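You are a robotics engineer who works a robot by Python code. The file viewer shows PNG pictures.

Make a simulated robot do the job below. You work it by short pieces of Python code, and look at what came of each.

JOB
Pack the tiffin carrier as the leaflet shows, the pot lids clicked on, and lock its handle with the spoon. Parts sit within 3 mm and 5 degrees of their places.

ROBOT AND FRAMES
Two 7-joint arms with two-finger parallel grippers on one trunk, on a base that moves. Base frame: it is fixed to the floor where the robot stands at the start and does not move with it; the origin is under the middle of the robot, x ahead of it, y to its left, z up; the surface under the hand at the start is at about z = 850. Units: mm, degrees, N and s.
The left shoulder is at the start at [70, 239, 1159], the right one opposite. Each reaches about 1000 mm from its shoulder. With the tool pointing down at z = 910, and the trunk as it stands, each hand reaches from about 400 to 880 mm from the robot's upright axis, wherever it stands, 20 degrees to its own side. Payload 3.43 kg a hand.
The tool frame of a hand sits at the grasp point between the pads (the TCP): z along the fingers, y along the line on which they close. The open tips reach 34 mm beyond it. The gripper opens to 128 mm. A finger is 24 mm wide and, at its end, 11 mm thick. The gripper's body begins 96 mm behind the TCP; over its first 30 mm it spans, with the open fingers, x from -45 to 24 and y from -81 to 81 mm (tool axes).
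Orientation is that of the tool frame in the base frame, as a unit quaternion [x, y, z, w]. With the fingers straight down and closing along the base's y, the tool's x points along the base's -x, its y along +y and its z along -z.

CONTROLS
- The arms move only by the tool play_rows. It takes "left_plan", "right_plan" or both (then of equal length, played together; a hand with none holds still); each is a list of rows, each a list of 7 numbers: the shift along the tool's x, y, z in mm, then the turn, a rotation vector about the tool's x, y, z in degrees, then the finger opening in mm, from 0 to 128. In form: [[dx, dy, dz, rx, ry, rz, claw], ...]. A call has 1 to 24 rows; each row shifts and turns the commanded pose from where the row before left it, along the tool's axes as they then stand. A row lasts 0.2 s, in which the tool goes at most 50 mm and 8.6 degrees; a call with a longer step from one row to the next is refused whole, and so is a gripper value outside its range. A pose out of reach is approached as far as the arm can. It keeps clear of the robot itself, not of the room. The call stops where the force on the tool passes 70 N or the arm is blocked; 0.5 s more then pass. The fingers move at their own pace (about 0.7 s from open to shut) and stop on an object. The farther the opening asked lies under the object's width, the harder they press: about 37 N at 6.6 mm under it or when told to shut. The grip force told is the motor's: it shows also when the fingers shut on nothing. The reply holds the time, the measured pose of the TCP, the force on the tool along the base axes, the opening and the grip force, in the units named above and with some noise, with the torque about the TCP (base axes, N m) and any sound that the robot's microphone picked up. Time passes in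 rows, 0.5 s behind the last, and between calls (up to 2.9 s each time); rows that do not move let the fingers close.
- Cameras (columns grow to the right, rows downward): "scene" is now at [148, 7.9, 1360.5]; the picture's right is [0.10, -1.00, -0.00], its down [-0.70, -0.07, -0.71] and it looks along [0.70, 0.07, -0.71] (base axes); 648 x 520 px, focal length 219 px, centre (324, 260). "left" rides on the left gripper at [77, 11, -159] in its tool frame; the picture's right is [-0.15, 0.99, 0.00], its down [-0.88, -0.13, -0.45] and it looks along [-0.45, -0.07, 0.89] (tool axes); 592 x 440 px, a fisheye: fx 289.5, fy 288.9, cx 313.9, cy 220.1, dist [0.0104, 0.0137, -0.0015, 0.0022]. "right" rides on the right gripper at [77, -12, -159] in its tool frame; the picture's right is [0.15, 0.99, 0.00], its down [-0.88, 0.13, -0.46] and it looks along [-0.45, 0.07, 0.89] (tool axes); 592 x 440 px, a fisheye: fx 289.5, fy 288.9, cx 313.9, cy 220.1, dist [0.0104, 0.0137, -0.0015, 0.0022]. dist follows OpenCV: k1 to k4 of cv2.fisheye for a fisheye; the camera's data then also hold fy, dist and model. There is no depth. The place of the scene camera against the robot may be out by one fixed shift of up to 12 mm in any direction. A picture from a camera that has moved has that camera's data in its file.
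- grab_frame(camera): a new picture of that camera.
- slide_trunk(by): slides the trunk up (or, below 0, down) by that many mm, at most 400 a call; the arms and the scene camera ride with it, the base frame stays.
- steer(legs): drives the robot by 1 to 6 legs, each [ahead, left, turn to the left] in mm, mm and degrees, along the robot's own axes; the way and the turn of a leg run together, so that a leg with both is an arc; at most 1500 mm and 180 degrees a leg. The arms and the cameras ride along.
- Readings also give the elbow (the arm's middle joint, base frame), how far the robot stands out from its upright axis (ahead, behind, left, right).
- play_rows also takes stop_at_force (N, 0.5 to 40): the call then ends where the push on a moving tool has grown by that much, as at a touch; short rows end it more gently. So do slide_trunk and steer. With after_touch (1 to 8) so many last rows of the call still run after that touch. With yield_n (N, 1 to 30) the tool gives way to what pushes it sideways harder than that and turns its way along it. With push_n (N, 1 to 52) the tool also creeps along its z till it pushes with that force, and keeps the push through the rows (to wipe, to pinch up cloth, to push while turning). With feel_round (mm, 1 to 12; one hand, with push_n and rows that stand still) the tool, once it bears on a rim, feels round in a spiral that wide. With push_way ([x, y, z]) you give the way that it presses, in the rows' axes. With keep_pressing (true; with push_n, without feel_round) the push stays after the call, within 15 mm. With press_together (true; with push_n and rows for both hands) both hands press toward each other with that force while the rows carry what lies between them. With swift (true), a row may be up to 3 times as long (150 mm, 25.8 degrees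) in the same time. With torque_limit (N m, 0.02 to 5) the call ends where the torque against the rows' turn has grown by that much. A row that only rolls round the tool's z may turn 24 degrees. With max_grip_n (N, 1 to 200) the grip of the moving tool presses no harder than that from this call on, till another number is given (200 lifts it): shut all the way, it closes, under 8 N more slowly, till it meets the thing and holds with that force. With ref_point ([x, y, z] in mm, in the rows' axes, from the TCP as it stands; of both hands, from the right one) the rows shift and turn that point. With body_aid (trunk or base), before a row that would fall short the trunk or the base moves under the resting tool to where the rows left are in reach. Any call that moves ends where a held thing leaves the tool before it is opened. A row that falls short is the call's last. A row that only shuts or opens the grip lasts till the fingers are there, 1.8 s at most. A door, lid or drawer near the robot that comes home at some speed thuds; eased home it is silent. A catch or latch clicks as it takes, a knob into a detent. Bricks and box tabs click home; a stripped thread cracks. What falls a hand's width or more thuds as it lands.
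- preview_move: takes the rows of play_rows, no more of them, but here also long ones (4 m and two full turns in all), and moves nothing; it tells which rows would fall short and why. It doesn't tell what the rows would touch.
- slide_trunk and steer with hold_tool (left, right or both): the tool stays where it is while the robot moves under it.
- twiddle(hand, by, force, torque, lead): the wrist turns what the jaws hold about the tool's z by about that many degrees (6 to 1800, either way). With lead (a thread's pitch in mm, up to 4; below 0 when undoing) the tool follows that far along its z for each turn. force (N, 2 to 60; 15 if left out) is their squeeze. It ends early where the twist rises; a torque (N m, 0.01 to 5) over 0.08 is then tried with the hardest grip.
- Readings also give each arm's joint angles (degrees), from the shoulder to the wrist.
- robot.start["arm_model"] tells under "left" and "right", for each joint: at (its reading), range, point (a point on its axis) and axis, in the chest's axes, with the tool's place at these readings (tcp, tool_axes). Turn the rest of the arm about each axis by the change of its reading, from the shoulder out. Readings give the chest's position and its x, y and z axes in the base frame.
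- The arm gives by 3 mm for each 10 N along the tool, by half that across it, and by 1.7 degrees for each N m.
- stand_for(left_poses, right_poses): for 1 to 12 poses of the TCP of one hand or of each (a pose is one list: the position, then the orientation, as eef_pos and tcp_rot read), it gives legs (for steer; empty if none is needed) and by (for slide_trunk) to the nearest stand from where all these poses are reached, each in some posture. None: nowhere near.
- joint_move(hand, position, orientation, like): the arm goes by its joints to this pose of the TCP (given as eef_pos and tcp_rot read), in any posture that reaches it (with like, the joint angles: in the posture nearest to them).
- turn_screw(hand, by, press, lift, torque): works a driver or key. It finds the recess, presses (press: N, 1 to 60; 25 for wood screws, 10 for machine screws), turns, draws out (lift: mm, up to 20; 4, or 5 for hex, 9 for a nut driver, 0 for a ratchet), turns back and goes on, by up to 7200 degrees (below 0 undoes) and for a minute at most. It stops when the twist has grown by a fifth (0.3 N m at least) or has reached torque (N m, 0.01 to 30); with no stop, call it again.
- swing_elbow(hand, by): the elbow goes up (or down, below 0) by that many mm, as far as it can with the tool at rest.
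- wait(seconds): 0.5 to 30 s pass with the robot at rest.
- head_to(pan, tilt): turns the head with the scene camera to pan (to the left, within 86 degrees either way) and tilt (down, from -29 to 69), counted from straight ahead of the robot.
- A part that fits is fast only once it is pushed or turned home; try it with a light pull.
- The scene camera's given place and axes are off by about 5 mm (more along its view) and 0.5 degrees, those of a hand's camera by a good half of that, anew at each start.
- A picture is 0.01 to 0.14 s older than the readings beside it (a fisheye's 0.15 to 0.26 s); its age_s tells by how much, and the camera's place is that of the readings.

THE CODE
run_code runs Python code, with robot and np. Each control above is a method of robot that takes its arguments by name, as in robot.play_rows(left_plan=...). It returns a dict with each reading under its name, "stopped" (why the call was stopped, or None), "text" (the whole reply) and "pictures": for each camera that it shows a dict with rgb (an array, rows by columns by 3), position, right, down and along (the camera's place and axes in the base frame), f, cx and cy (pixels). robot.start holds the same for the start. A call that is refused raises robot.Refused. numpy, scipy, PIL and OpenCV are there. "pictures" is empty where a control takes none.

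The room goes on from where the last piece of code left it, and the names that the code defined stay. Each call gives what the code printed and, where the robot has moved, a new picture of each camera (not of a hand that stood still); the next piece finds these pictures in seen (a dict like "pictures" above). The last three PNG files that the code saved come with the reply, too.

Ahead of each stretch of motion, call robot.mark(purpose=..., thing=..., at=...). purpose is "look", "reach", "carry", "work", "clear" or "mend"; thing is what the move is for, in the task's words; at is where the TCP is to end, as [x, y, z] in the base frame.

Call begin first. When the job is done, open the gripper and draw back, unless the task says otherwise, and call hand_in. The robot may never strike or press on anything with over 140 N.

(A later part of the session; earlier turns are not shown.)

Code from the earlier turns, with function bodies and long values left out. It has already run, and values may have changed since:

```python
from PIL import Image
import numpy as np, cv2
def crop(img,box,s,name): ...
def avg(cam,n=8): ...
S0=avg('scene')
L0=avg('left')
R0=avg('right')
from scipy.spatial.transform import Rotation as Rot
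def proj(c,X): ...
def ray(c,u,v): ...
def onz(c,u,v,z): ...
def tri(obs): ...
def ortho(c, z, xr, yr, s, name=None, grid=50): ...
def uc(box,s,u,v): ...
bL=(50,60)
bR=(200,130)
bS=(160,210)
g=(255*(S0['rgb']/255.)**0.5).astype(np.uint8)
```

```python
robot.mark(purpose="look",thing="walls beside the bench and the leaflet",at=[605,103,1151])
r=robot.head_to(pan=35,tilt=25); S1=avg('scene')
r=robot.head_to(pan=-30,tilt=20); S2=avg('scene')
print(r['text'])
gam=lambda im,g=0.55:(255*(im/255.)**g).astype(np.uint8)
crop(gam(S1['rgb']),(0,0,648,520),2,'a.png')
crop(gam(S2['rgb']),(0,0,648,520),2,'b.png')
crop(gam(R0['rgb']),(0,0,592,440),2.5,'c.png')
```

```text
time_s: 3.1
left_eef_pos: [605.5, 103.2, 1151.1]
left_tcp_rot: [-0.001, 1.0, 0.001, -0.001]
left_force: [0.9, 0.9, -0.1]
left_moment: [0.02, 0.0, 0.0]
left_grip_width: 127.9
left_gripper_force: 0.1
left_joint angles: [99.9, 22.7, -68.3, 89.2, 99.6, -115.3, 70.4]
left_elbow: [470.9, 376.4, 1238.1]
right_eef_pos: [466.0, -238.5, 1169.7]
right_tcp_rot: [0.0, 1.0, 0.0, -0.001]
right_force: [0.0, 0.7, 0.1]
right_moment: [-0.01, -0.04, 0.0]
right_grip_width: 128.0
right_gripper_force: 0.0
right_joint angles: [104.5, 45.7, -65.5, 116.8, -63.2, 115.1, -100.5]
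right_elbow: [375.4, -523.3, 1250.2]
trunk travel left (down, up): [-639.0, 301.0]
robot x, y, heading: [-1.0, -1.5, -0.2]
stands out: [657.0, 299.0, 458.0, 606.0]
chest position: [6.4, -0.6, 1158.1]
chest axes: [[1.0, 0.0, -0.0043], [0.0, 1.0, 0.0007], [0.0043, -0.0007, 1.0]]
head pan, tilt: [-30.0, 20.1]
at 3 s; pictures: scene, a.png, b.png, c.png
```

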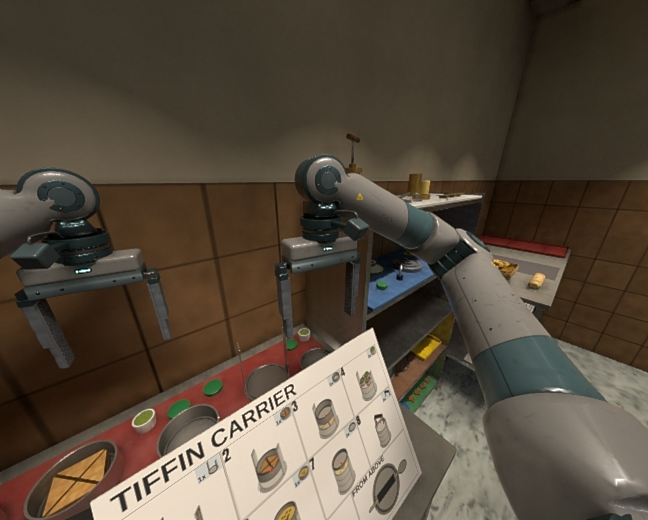

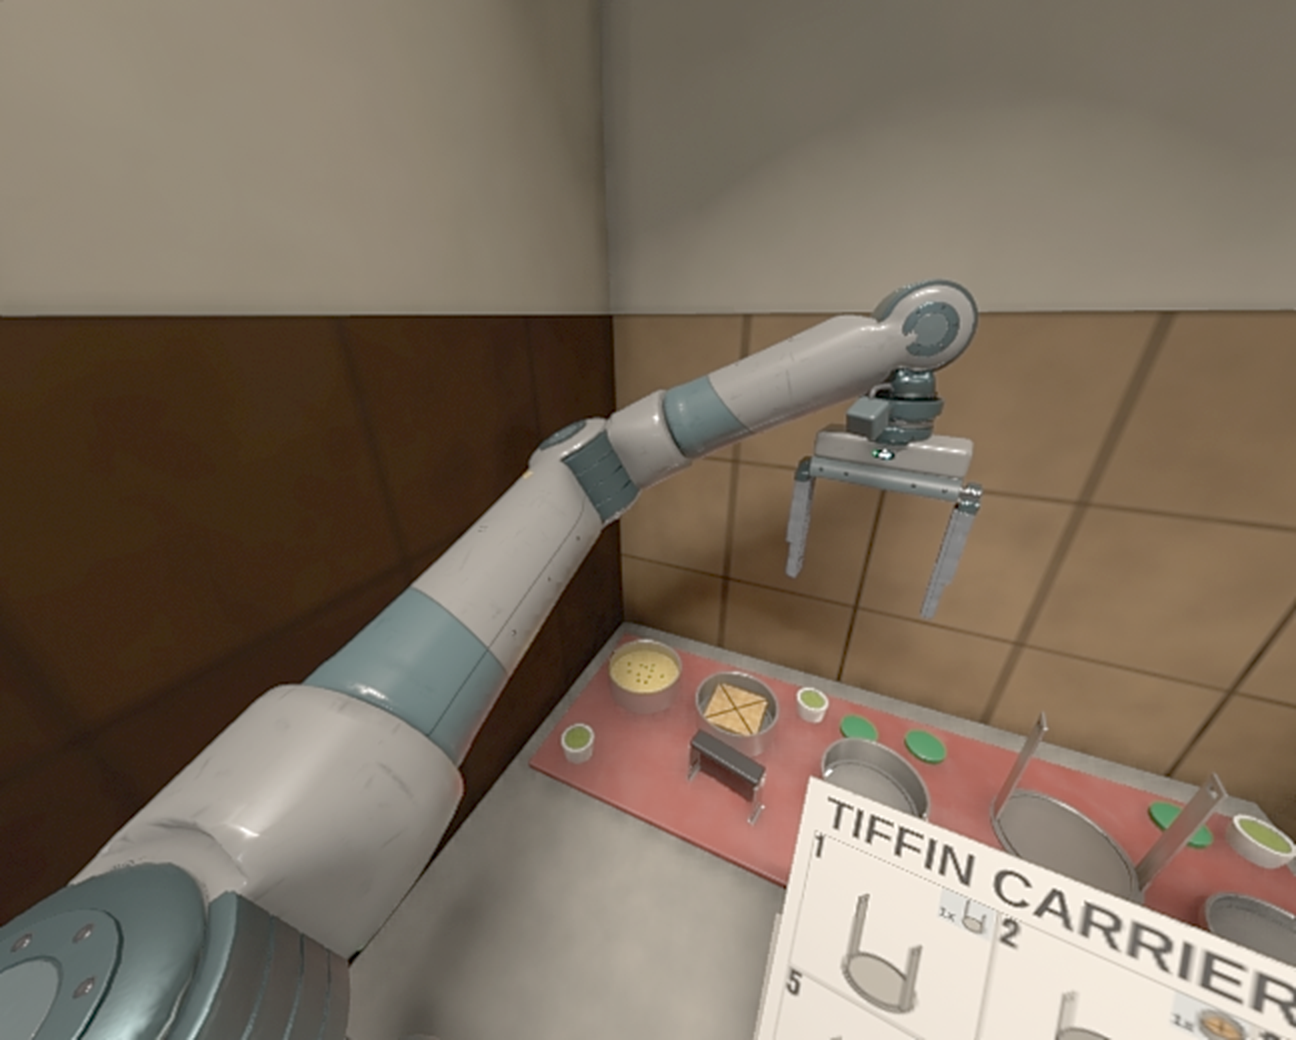

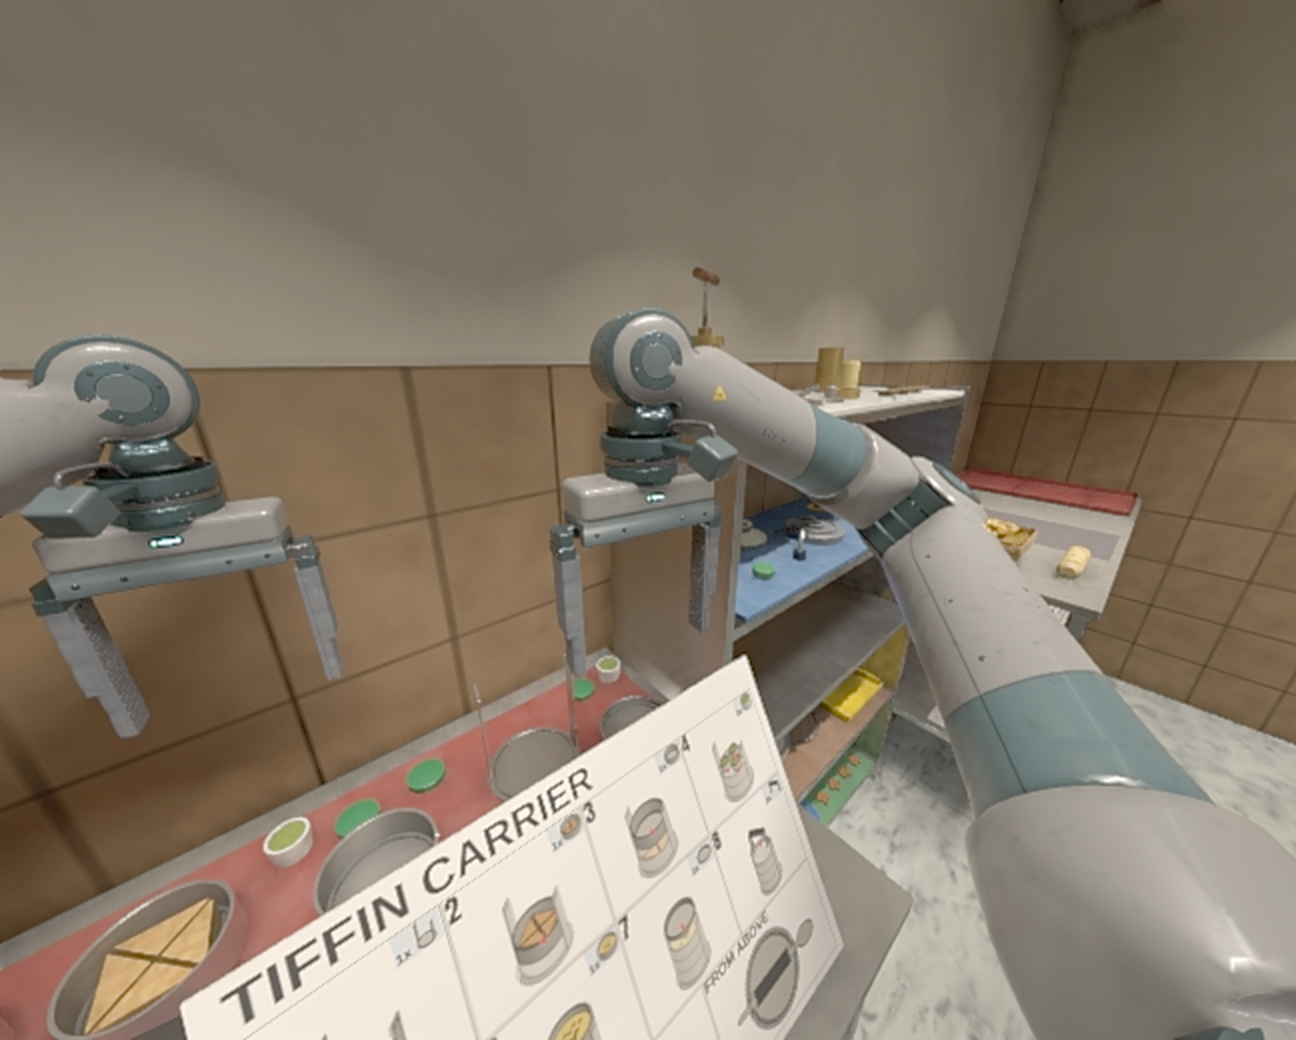

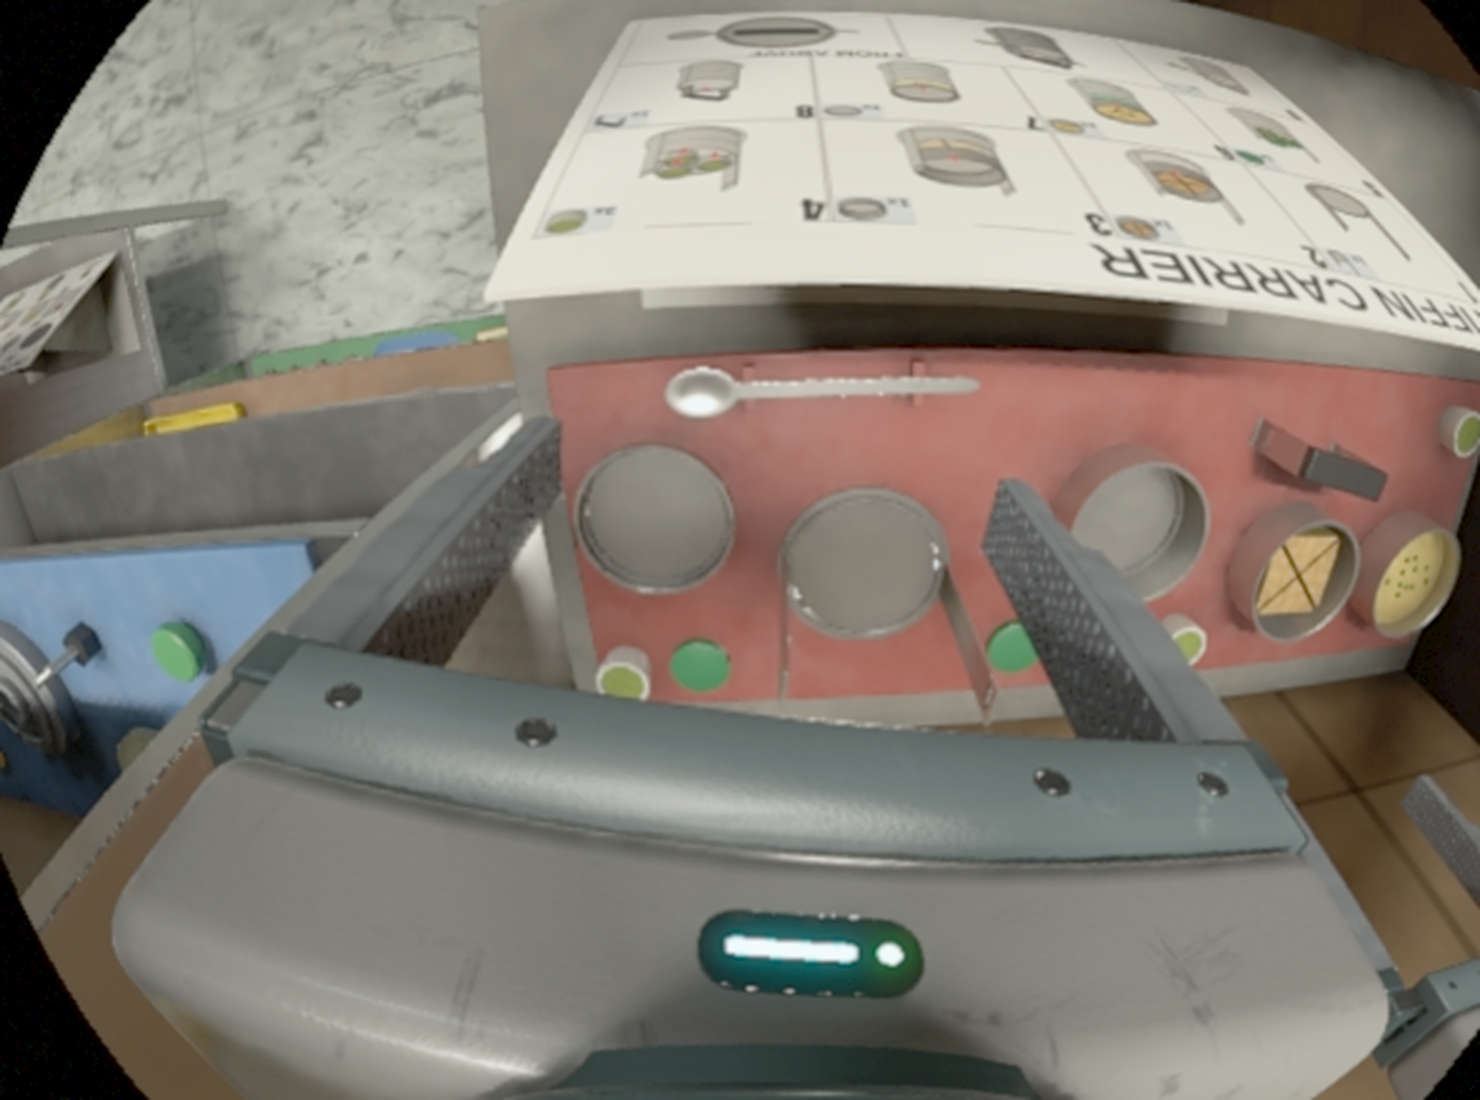

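```python
def bearing(c,u,v):
    d=ray(c,u,v); return c['position'][:2], d[:2]/np.linalg.norm(d[:2])
def vint(obs):
    A=np.zeros((2,2));b=np.zeros(2)
    for o in obs:
        p,d=bearing(*o);M=np.eye(2)-np.outer(d,d);A+=M;b+=M@p
        print('   ',p.round(),np.degrees(np.arctan2(d[1],d[0])).round(1))
    return np.linalg.solve(A,b).round()
print('panel near-left edge',vint([(R0,48/2.5,922/2.5),(R0,200/2.5,735/2.5),(L0,*uc(bL,5,0,583)),(L0,*uc(bL,5,88,553)),(S2,737/2,500/2),(S2,728/2,640/2)]))
print('wall corner',vint([(S1,612/2,316/2),(S1,623/2,615/2),(L0,523,160),(L0,585,240),(R0,1406/2.5,672/2.5),(R0,1478/2.5,733/2.5)]))
print('table corner',tri([(S1,624/2,622/2),(L0,522.5,156.7),(R0,1405/2.5,670/2.5)]))
for p in [(510,330),(545,520),(575,688)]: print(onz(R0,p[0]/2.5,p[1]/2.5,853))
print('panel back top', bearing(S0,526,57), ray(S0,526,57), S0['position'])
crop(gam(L0['rgb'],.45),(0,0,592,440),2.5,'c.png')
crop(gam(S1['rgb'],.7),(330,350,400,420),14,'a.png')
crop(gam(S1['rgb'],.7),(480,340,648,480),8,'b.png')
r=robot.preview_move(left_plan=[[30,110,100,0,0,90,128]]); print(r)
```

```text
[ 388. -247.] -46.2
    [ 388. -247.] -46.0
    [528. 114.] -86.4
    [528. 114.] -85.8
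    [149. -55.] -42.0
    [149. -55.] -42.3
panel near-left edge [ 566. -432.]
    [143.  60.] 39.3
    [143.  60.] 39.2
    [528. 114.] 67.2
    [528. 114.] 59.2
    [ 388. -247.] 68.6
    [ 388. -247.] 69.3
wall corner [693. 497.]
table corner (array([682.1, 498.8, 847.6]), [array([-0.3, -0. ]), array([-0.4, -1.5]), array([-0.5,  1.2])])
[ 488.31765956 -422.40274181  853.        ]
[ 629.67357204 -392.94544596  853.        ]
[ 786.0846897  -369.37573973  853.        ]
panel back top (array([148. ,   7.9]), array([ 0.87797064, -0.47871449])) [ 0.87752881 -0.47847358 -0.03172094] [ 148.     7.9 1360.5]
{'stopped': None, 'text': 'every row is in reach', 'every row is in reach': '', 'pictures': {}}
at 3 s; pictures: scene, c.png, a.png, b.png
```

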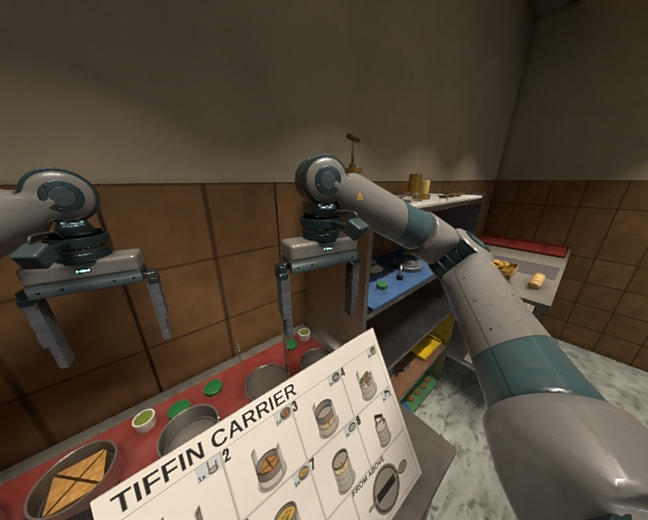

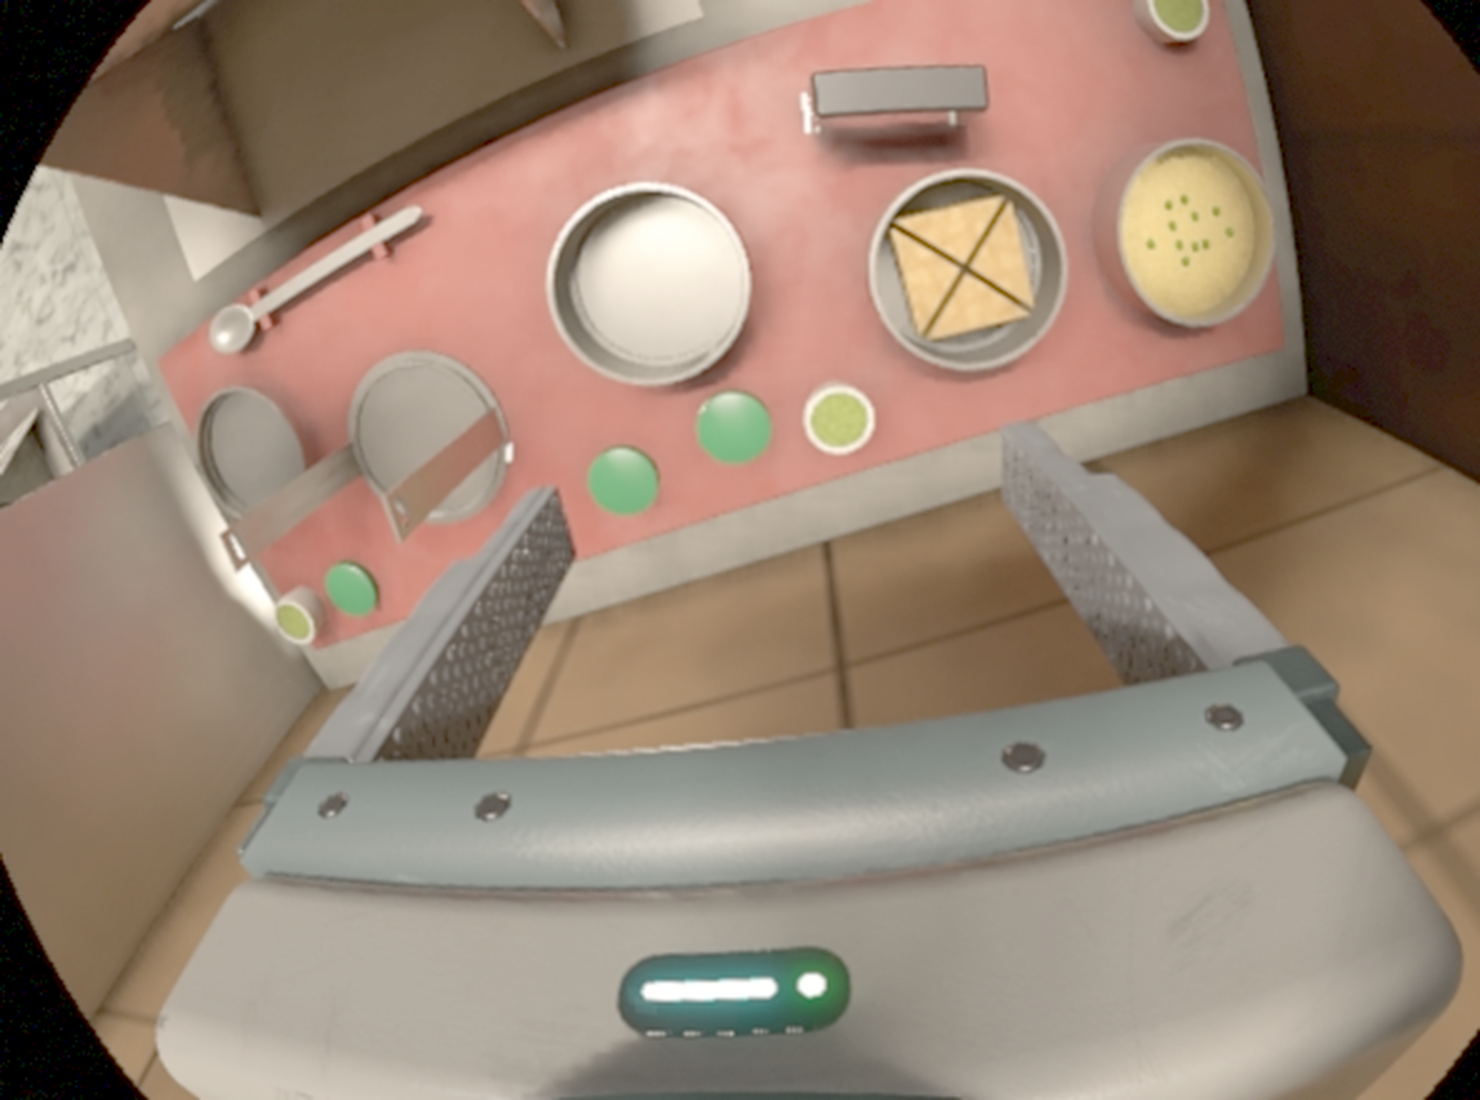

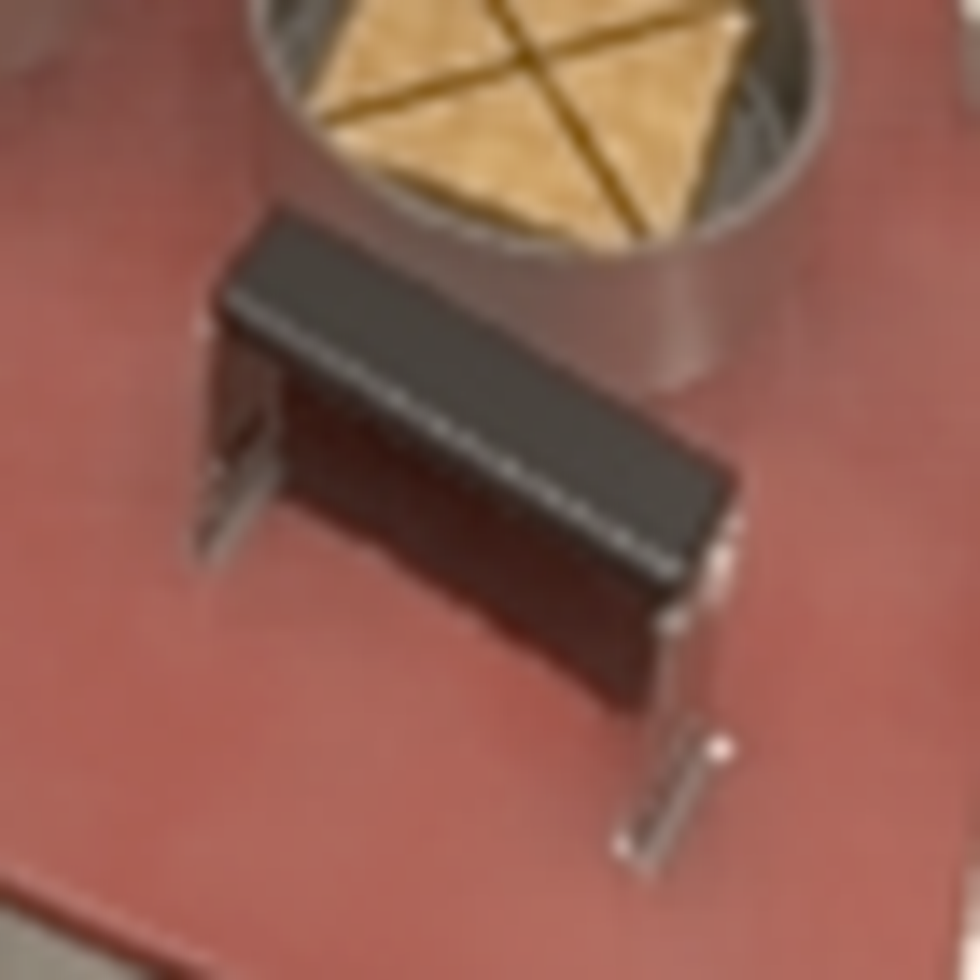

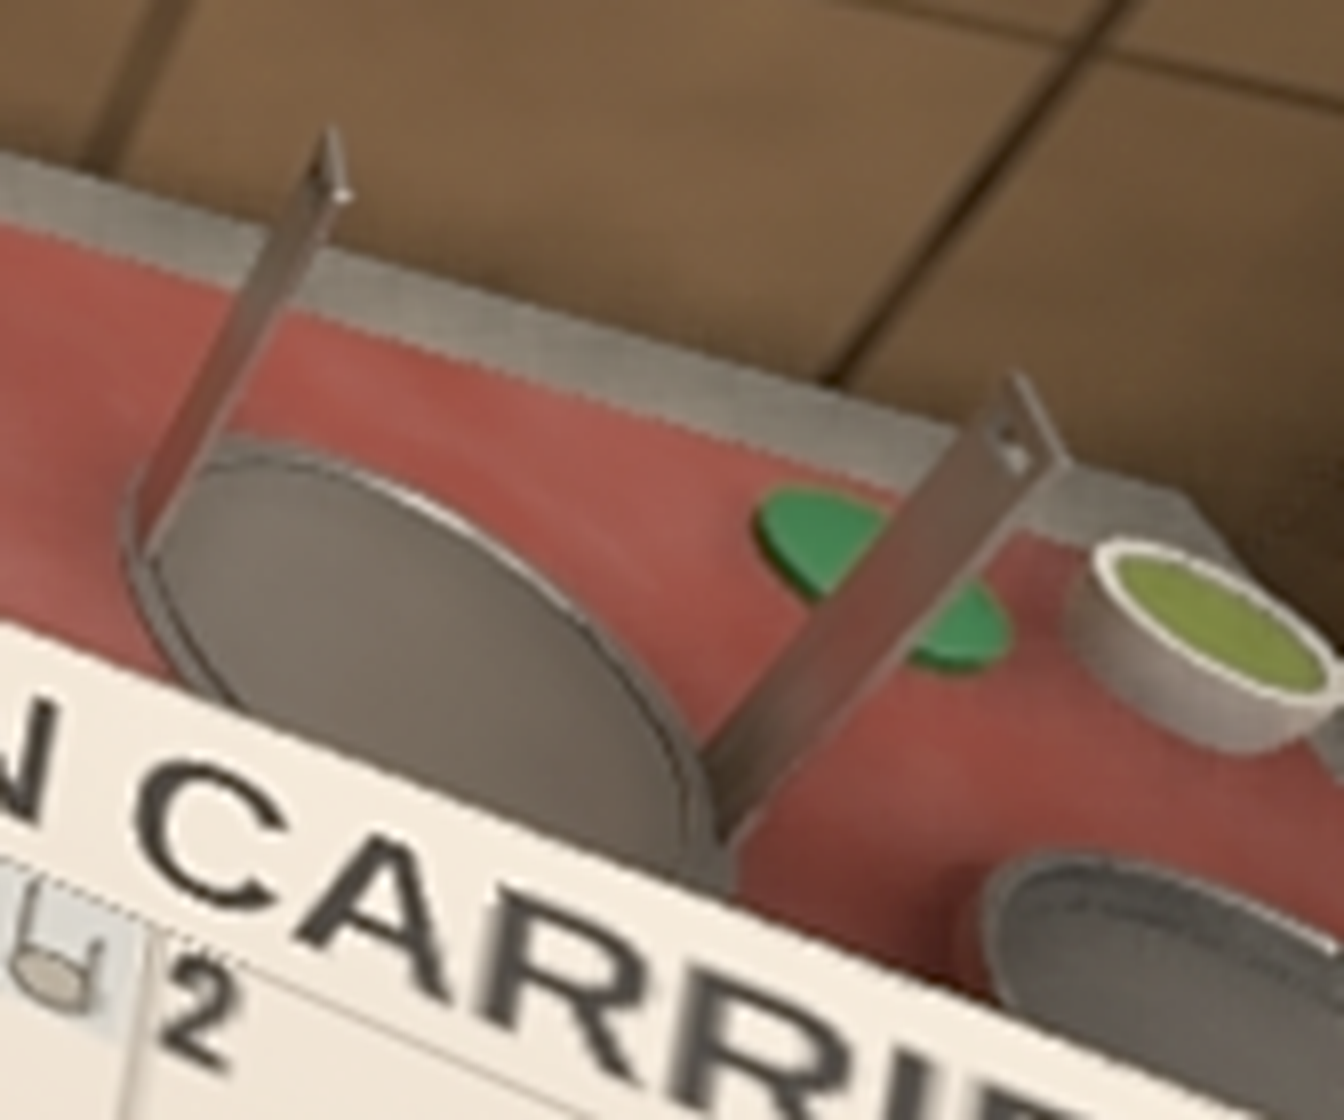

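```python
AM=robot.start['arm_model']
def rv(a,t):
    a=np.array(a);a=a/np.linalg.norm(a);K=np.array([[0,-a[2],a[1]],[a[2],0,-a[0]],[-a[1],a[0],0]]);return np.eye(3)+np.sin(t)*K+(1-np.cos(t))*K@K
def fk(h,q):
    m=AM[h];R=np.eye(3);t=np.zeros(3);pts=[];axs=[]
    for i in range(7):
        p=np.array(m['point'][i]);pts.append(R@p+t);axs.append(R@np.array(m['axis'][i]))
        Ri=rv(m['axis'][i],np.radians(q[i]-m['at'][i]))
        t=R@(p-Ri@p)+t;R=R@Ri
    return R@np.array(m['tcp'])+t,R@np.array(m['tool_axes']).T,np.array(pts),np.array(axs)
def ik(h,p,R,q0,fix=None,it=40):
    q=np.array(q0,float);rg=np.array(AM[h]['range'])
    for _ in range(it):
        x,Rx,pts,axs=fk(h,q)
        e=np.r_[(p-x)/300,Rot.from_matrix(R@Rx.T).as_rotvec()]
        if np.linalg.norm(e)<1e-3: return q,True
        J=np.vstack([np.cross(axs,x-pts).T/300,axs.T])
        if fix is not None: J[:,fix]=0
        dq=np.degrees(J.T@np.linalg.solve(J@J.T+1e-4*np.eye(6),e))
        dq*=min(1,25/np.abs(dq).max());q=q+dq
    return q,False
def Rdown(yaw): # yaw 0: camera (tool x) toward -x ; yaw 90: tool x toward -y ; yaw -90: tool x toward +y
    return rv([0,0,1],np.radians(yaw))@np.diag([-1.,1,-1])
TA=np.radians(10.3);Ut=np.array([np.cos(TA),np.sin(TA),0]);Vt=np.array([-np.sin(TA),np.cos(TA),0])
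def roomdist(X):
    u=X@Ut;v=X@Vt;z=X[:,2]
    box=lambda lo,hi:np.linalg.norm(np.maximum(0,np.maximum(np.array(lo)-np.c_[u,v,z],np.c_[u,v,z]-np.array(hi))),axis=1)
    leaf=np.min([box([210+150*f,-405,850],[385,22,860+255*(f+.1)]) for f in np.arange(0,.95,.1)],0)
    return np.array([369-v,766-u,box([480,-1500,0],[800,-526,1335]),box([520,-1500,0],[800,-560,1600]),leaf,box([195,-500,800],[766,369,855])])
RN=['Lwall','back','shelf','shelftop','leaflet','table']
def clear(h,q,cp,cR):
    x,R,pts,_=fk(h,q);W=lambda p:p@cR.T+cp
    segs=[(pts[1],pts[3],65,55),(pts[3],pts[4],55,50),(pts[4],pts[5],50,52),(pts[5],x-R[:,2]*130,45,45)]
    X=np.vstack([np.linspace(a,b,8) for a,b,_,_ in segs]);r=np.concatenate([np.linspace(a,b,8) for _,_,a,b in segs])
    D=roomdist(W(X))-r;i=np.unravel_index(D.argmin(),D.shape)
    return D.min(),RN[i[0]],i[1]//8,W(pts[3])
def manifold(h,p,R,cp,cR,step=8):
    pc=cR.T@(np.array(p)-cp);Rc=cR.T@R;out=[];rg=np.array(AM[h]['range'])
    q=np.array(AM[h]['at']);q,ok=ik(h,pc,Rc,q)
    if not ok: return out
    for j3 in np.arange(-60,-146,-step):
        q1=q.copy();q1[2]=j3;q1,ok=ik(h,pc,Rc,q1,fix=2)
        if not ok: continue
        q=q1; q1=q1.copy(); q1[6]=(q1[6]+180)%360-180
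        if np.all(q1[:6]>rg[:6,0]) and np.all(q1[:6]<rg[:6,1]): out.append((q1,)+clear(h,q1,cp,cR))
    return out
print('foot',onz(S0,420,447,20),onz(S0,500,433,20), 'base',onz(S0,280,458,250),onz(S0,365,450,250),onz(S0,402,500,250),onz(S0,250,483,250))
T=dict(roti=(574,210,915),dal=(555,360,915),pot1=(420,365,905),pot2=(657,126,905),handle=(472,180,930),tin=(560,32,915),fr=(631,-151,925),frhi=(631,-151,1100),pot3=(745,-318,905),cover=(605,-305,895),spoon=(503,-240,900),spin=(630,-350,1040))
import time
for (bv,hd,tz) in [(0,0,200),(-120,0,200),(-120,10,200),(-120,10,100),(-120,10,300),(-200,10,200),(-200,0,200),(-50,25,150)]:
    cR=rv([0,0,1],np.radians(hd));cp=bv*Vt+cR@[7,0,0]+[0,0,1158+tz]
    print('--',bv,hd,tz)
    for h in ['left','right']:
        s=''
        for n,p in T.items():
            m=manifold(h,p,Rdown(0),cp,cR,14)
            if not m: s+=f' {n}:--';continue
            b=max(m,key=lambda a:a[1]); ok=[int(a[0][2]) for a in m if a[1]>15]
            s+=f' {n}:{b[1]:.0f}({ok[0] if ok else ""})'
        print('  ',h,s)
```

```text
foot [ 296.93086426 -426.40255523   20.        ] [ 386.7440291  -822.02298745   20.        ] base [188.63831483 179.47043831 250.        ] [ 242.21452575 -139.94614919  250.        ] [ 123.74321618 -261.19532056  250.        ] [113.65878771 269.95234355 250.        ]
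-- 0 0 200
   left  roti:2() dal:-134() pot1:-212() pot2:45(-60) handle:1() tin:81(-60) fr:81(-74) frhi:81(-60) pot3:-- cover:-- spoon:18(-88) spin:--
   right  roti:112(-88) dal:-- pot1:-- pot2:45(-88) handle:87(-102) tin:123(-88) fr:87(-88) frhi:120(-60) pot3:7() cover:20(-60) spoon:18(-130) spin:-19()
-- -120 0 200
   left  roti:8() dal:-92() pot1:-170() pot2:45(-60) handle:-23() tin:123(-60) fr:120(-74) frhi:120(-60) pot3:-- cover:66(-88) spoon:18(-102) spin:17(-60)
   right  roti:-- dal:-- pot1:-- pot2:-- handle:-- tin:123(-88) fr:69(-74) frhi:120(-116) pot3:-43() cover:-5() spoon:14() spin:-31()
-- -120 10 200
   left  roti:30(-144) dal:-70() pot1:-154() pot2:45(-60) handle:-0() tin:123(-60) fr:120(-74) frhi:120(-60) pot3:-- cover:-- spoon:18(-102) spin:--
   right  roti:112(-74) dal:-- pot1:-- pot2:45(-74) handle:87(-88) tin:123(-88) fr:55(-144) frhi:74(-130) pot3:-51() cover:-21() spoon:10() spin:-43()
-- -120 10 100
   left  roti:17(-144) dal:-88() pot1:-175() pot2:45(-60) handle:-10() tin:123(-60) fr:120(-88) frhi:120(-74) pot3:-- cover:-- spoon:18(-102) spin:--
   right  roti:85(-88) dal:-- pot1:-- pot2:45(-88) handle:87(-102) tin:123(-102) fr:40(-144) frhi:102(-116) pot3:-51() cover:-32() spoon:8() spin:-45()
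-- -120 10 300
   left  roti:52(-144) dal:-41() pot1:-123() pot2:45(-60) handle:18(-144) tin:123(-60) fr:120(-74) frhi:120(-60) pot3:-- cover:-- spoon:18(-102) spin:--
   right  roti:-- dal:-- pot1:-- pot2:-- handle:86(-88) tin:123(-88) fr:70(-60) frhi:58(-130) pot3:-38() cover:-8() spoon:17(-102) spin:-35()
-- -200 10 200
   left  roti:49(-130) dal:-26() pot1:-106() pot2:45(-60) handle:3() tin:123(-60) fr:120(-88) frhi:120(-74) pot3:-- cover:66(-88) spoon:18(-102) spin:17(-74)
   right  roti:-- dal:-- pot1:-- pot2:-- handle:-- tin:123(-88) fr:52(-144) frhi:69(-130) pot3:-51() cover:-35() spoon:0() spin:-43()
-- -200 0 200
   left  roti:26(-144) dal:-46() pot1:-115() pot2:45(-60) handle:-20() tin:123(-60) fr:120(-74) frhi:120(-60) pot3:28(-60) cover:66(-88) spoon:18(-88) spin:17(-60)
   right  roti:-- dal:-- pot1:-- pot2:-- handle:-- tin:115(-88) fr:60(-144) frhi:116(-116) pot3:-51() cover:-18() spoon:4() spin:-31()
-- -50 25 150
   left  roti:51(-144) dal:-62() pot1:-148() pot2:45(-60) handle:43(-144) tin:103(-60) fr:-- frhi:-- pot3:-- cover:-- spoon:-- spin:--
   right  roti:112(-88) dal:62(-74) pot1:33(-88) pot2:45(-74) handle:87(-88) tin:123(-88) fr:1() frhi:39(-130) pot3:-51() cover:-25() spoon:16(-102) spin:-48()
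at 3 s; pictures: none, as the robot has not moved
```

```python
def Rlean(yaw,lean_dir,ang): # wrist leans toward lean_dir (deg in xy) by ang
    d=np.array([np.cos(np.radians(lean_dir)),np.sin(np.radians(lean_dir)),0])
    return rv(np.cross([0,0,1],d),np.radians(ang))@Rdown(yaw)
T2=dict(dal=((555,360,915),Rdown(0)),pot1=((420,365,905),Rdown(0)),fr=((631,-151,925),Rdown(0)),pot3=((745,-318,905),Rdown(0)),pot3L=((745,-318,905),Rlean(0,100,10)),lid3=((732,-261,893),Rdown(0)),cover=((605,-305,895),Rdown(0)),coverL=((605,-305,895),Rlean(0,100,15)),spoon=((511,-272,900),Rlean(0,100,22)),spin=((630,-380,1040),Rlean(0,90,22)))
t0=time.time()
for (bu,bv,hd) in [(0,0,10),(0,30,10),(0,30,5),(0,20,15),(0,20,0)]:
  for tz in [100,200,300]:
    cR=rv([0,0,1],np.radians(hd));cp=bu*Ut+bv*Vt+cR@[7,0,0]+[0,0,1158+tz]
    s=f'{bu} {bv} {hd} {tz}:'
    for n,(p,R) in T2.items():
        m=manifold('right',p,R,cp,cR,20)
        if not m: s+=f' {n}:--';continue
        s+=f' {n}:'+'/'.join(f'{a[1]:.0f}' for a in m[::2])
    print(s)
print(time.time()-t0)
```

```text
0 0 10 100: dal:-- pot1:-42 fr:9/8/35 pot3:-41/-48/-34 pot3L:-28/-39/-13 lid3:-19/-32/-5 cover:1/-8/-10 coverL:26/10/2 spoon:-26/12 spin:-14/-13
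0 0 10 200: dal:-- pot1:-- fr:7/15/48 pot3:-29/-47/-20 pot3L:-12/-27/1 lid3:-3/-19/9 cover:8/-7/-13 coverL:18/12/-1 spoon:-49/1/18 spin:-6/-16/-11
0 0 10 300: dal:-- pot1:-- fr:21/32/75 pot3:-7/-21/6 pot3L:12/-1/30 lid3:23/9/39 cover:17/-0/-13 coverL:15/20/10 spoon:-33/6/18 spin:1/-16/5
0 30 10 100: dal:-44/48 pot1:-49 fr:3/24/46 pot3:-28/-37/-20 pot3L:-13/-25/1 lid3:-5/-16/9 cover:10/2/2 coverL:17/24/17 spoon:-31/7 spin:-3/-2
0 30 10 200: dal:39 pot1:-32 fr:2/31/56 pot3:-16/-30/-5 pot3L:2/-11/16 lid3:11/-3/25 cover:16/3/-3 coverL:11/25/13 spoon:-46/-1/18 spin:3/-4/-2
0 30 10 300: dal:-- pot1:8 fr:23/47/83 pot3:8/-3/22 pot3L:27/16/38 lid3:37/25/40 cover:25/9/-0 coverL:13/32/23 spoon:-30/5/18 spin:9/-4/10
0 30 5 100: dal:-- pot1:-- fr:-7/33/63 pot3:-19/-30/-9 pot3L:-2/-16/13 lid3:3/-8/22 cover:14/4/5 coverL:10/28/24 spoon:-38/7 spin:-0/2
0 30 5 200: dal:-- pot1:-- fr:-16/41/69 pot3:-5/-20/5 pot3L:15/-2/28 lid3:17/7/36 cover:21/6/2 coverL:-0/31/21 spoon:-51/-6/18 spin:8/-1/6
0 30 5 300: dal:-- pot1:-- fr:12/59/90 pot3:22/11/28 pot3L:38/28/38 lid3:41/37/40 cover:30/13/6 coverL:-0/40/32 spoon:-38/1/18 spin:15/0/17
0 20 15 100: dal:-43/52/62 pot1:-56/33 fr:12/11/26 pot3:-40/-44/-35 pot3L:-27/-35/-15 lid3:-19/-28/-7 cover:3/-3/-4 coverL:26/15/8 spoon:-36/-6/16 spin:-8/-8
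0 20 15 200: dal:-1/62 pot1:-55/33 fr:22/17/41 pot3:-28/-43/-18 pot3L:-14/-24/1 lid3:-5/-16/9 cover:7/-3/-10 coverL:25/15/1 spoon:-36/4/18 spin:-3/-11/-11
0 20 15 300: dal:-- pot1:-23/33 fr:38/31/74 pot3:-9/-18/9 pot3L:9/1/31 lid3:19/9/40 cover:15/1/-11 coverL:28/21/11 spoon:-22/9/18 spin:2/-11/2
0 20 0 100: dal:-- pot1:-- fr:-17/39/77 pot3:-13/-25/-2 pot3L:5/-11/21 lid3:1/-3/31 cover:16/4/7 coverL:5/29/29 spoon:-42/7 spin:0/4
0 20 0 200: dal:-- pot1:-- fr:-31/48/79 pot3:3/-13/12 pot3L:16/5/35 lid3:6/14/40 cover:24/7/5 coverL:-8/35/26 spoon:-51/-9/18 spin:10/-0/12
0 20 0 300: dal:-- pot1:-- fr:4/67/96 pot3:28/26/28 pot3L:38/38/38 lid3:41/40/40 cover:26/15/11 coverL:-11/45/37 spoon:-44/-2/18 spin:19/2/21
1.3343877792358398
at 3 s; pictures: none, as the robot has not moved
```

```python
T3=dict(roti=(574,210,925),dal=(555,360,925),pot1=(420,365,905),pot2=(657,126,905),lid1=(660,60,893),handle=(472,180,935),tin=(560,32,925),fr=(631,-151,925),frhi=(631,-151,1100),pot3=(745,-318,905),lid3=(732,-261,893),cover=(605,-305,895))
for (bv,hd,tz) in [(0,20,290),(0,22,290),(0,20,250),(0,0,290),(0,-3,290),(0,8,290)]:
    cR=rv([0,0,1],np.radians(hd));cp=bv*Vt+cR@[7,0,0]+[0,0,1158+tz]
    s=f'{bv} {hd} {tz}:'
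    for n,p in T3.items():
        m=manifold('right',p,Rdown(0),cp,cR,20)
        if not m: s+=f' {n}:--';continue
        s+=f' {n}:'+'/'.join(f'{a[1]:.0f}' for a in m)+f'(j4={m[0][0][3]:.0f})'
    print(s)
q0=np.array(AM['left']['at']);q1=np.array([103,-7,-5,95,100,-95,70.])
x0=fk('left',q0)[0];x1=fk('left',q1)[0]
for f in np.linspace(0,1,6):
    x,R,pts,_=fk('left',q0+(q1-q0)*f);print(x.round(),pts[3].round(),pts[5].round(),np.linalg.norm(np.cross(x-x0,(x1-x0)/np.linalg.norm(x1-x0))).round())
for hd in (-3,22):
    cR=rv([0,0,1],np.radians(hd));print(clear('left',q1,cR@[7,0,0]+[0,0,1448],cR))
# rectify leaflet
src=np.float32([uc((280,250),5,46,113),uc((280,250),5,1362,44),uc((280,250),5,1184,788),uc((280,250),5,107,876)])
W,H=4200,2970
Hm=cv2.getPerspectiveTransform(src,np.float32([[0,0],[W,0],[W,H],[0,H]]))
LF=cv2.warpPerspective(S0['rgb'],Hm,(W,H),flags=cv2.INTER_LANCZOS4)
crop(LF,(0,0,W,H),0.38,'a.png')
crop(LF,(3150,300,4100,1200),1.2,'b.png')
crop(LF,(1100,2000,4150,2900),0.55,'c.png')
```

```text
0 20 290: roti:7/78/112/112/112(j4=73) dal:60/62/62/62/62(j4=36) pot1:-31/17/33/33(j4=60) pot2:32/45/45/45/45(j4=67) lid1:20/54/54/54/54(j4=73) handle:-55/37/85/87/87(j4=95) tin:-13/63/98/126/126(j4=99) fr:43/22/8/10/60(j4=96) frhi:11/4/28/45/53(j4=110) pot3:-33/-40/-38/-29/-10(j4=65) lid3:-3/-11/-13/-5/22(j4=70) cover:2/-4/-11/-16/-24(j4=96)
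0 22 290: roti:12/85/112/112/112(j4=75) dal:55/62/62/62/62(j4=40) pot1:-35/21/33/33/33(j4=62) pot2:37/45/45/45/45(j4=69) lid1:25/54/54/54/54(j4=75) handle:-50/45/86/87/87(j4=96) tin:-6/70/97/126/126(j4=100) fr:37/18/5/9/58(j4=98) frhi:7/4/28/42/48(j4=112) pot3:-36/-41/-39/-31/-12(j4=67) lid3:-7/-14/-15/-7/20(j4=71) cover:-0/-5/-13/-18/-26(j4=97)
0 20 250: roti:2/65/112/112/112(j4=78) dal:32/62/62/62/62(j4=44) pot1:-55/5/33/33(j4=65) pot2:20/45/45/45/45(j4=72) lid1:10/54/54/54/54(j4=78) handle:-42/32/86/87/87(j4=99) tin:-27/53/90/120/126(j4=103) fr:34/15/3/-2/44(j4=101) frhi:6/-3/15/46/56(j4=112) pot3:-38/-50/-49/-41/-23(j4=71) lid3:-13/-22/-23/-17/6(j4=75) cover:-1/-6/-11/-18/-24(j4=100)
0 0 290: roti:17/54/98/112(j4=45) dal:-- pot1:-- pot2:45/45/45/45/45(j4=31) lid1:18/54/54/54/54(j4=45) handle:-51/-4/69/86(j4=77) tin:-38/19/89/123/126(j4=81) fr:-3/47/56/54/88(j4=79) frhi:63/39/48/88/117(j4=93) pot3:19/10/6/12/27(j4=39) lid3:36/37/34/40/40(j4=44) cover:28/18/8/3/2(j4=82)
0 -3 290: roti:-- dal:-- pot1:-- pot2:-- lid1:26/54/54/54/54(j4=38) handle:-49/-6/64/84(j4=74) tin:-38/15/83/120/126(j4=78) fr:-6/43/65/63/94(j4=76) frhi:72/47/54/96/120(j4=90) pot3:28/24/22/27/28(j4=31) lid3:38/41/40/40/40(j4=38) cover:23/22/12/7/7(j4=79)
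0 8 290: roti:3/55/112/112/112(j4=58) dal:-- pot1:-- pot2:28/45/45/45/45(j4=49) lid1:8/54/54/54/54(j4=58) handle:-53/4/77/87/87(j4=84) tin:-34/31/105/126/126(j4=88) fr:12/51/35/31/74(j4=87) frhi:40/21/36/67/89(j4=101) pot3:-5/-17/-20/-11/7(j4=52) lid3:25/12/9/18/40(j4=57) cover:19/7/0/-7/-11(j4=88)
[595. 104.  -2.] [463. 378.  84.] [594. 104. 234.] 0.0
[567.  21.  77.] [472. 338.  96.] [544.  81. 304.] 54.0
[519. -42. 161.] [477. 299. 108.] [493.  78. 363.] 81.0
[460. -78. 246.] [478. 260. 117.] [448.  92. 409.] 79.0
[397. -86. 327.] [476. 223. 124.] [413. 120. 441.] 50.0
[339. -66. 399.] [471. 185. 130.] [393. 156. 457.] 0.0
(np.float64(86.80544341599736), 'Lwall', np.int64(0), array([ 487.21565619,  159.96180264, 1577.52084633]))
(np.float64(35.639263148723614), 'Lwall', np.int64(0), array([ 373.9645642 ,  350.88086107, 1577.52084633]))
at 3 s; pictures: a.png, b.png, c.png
```

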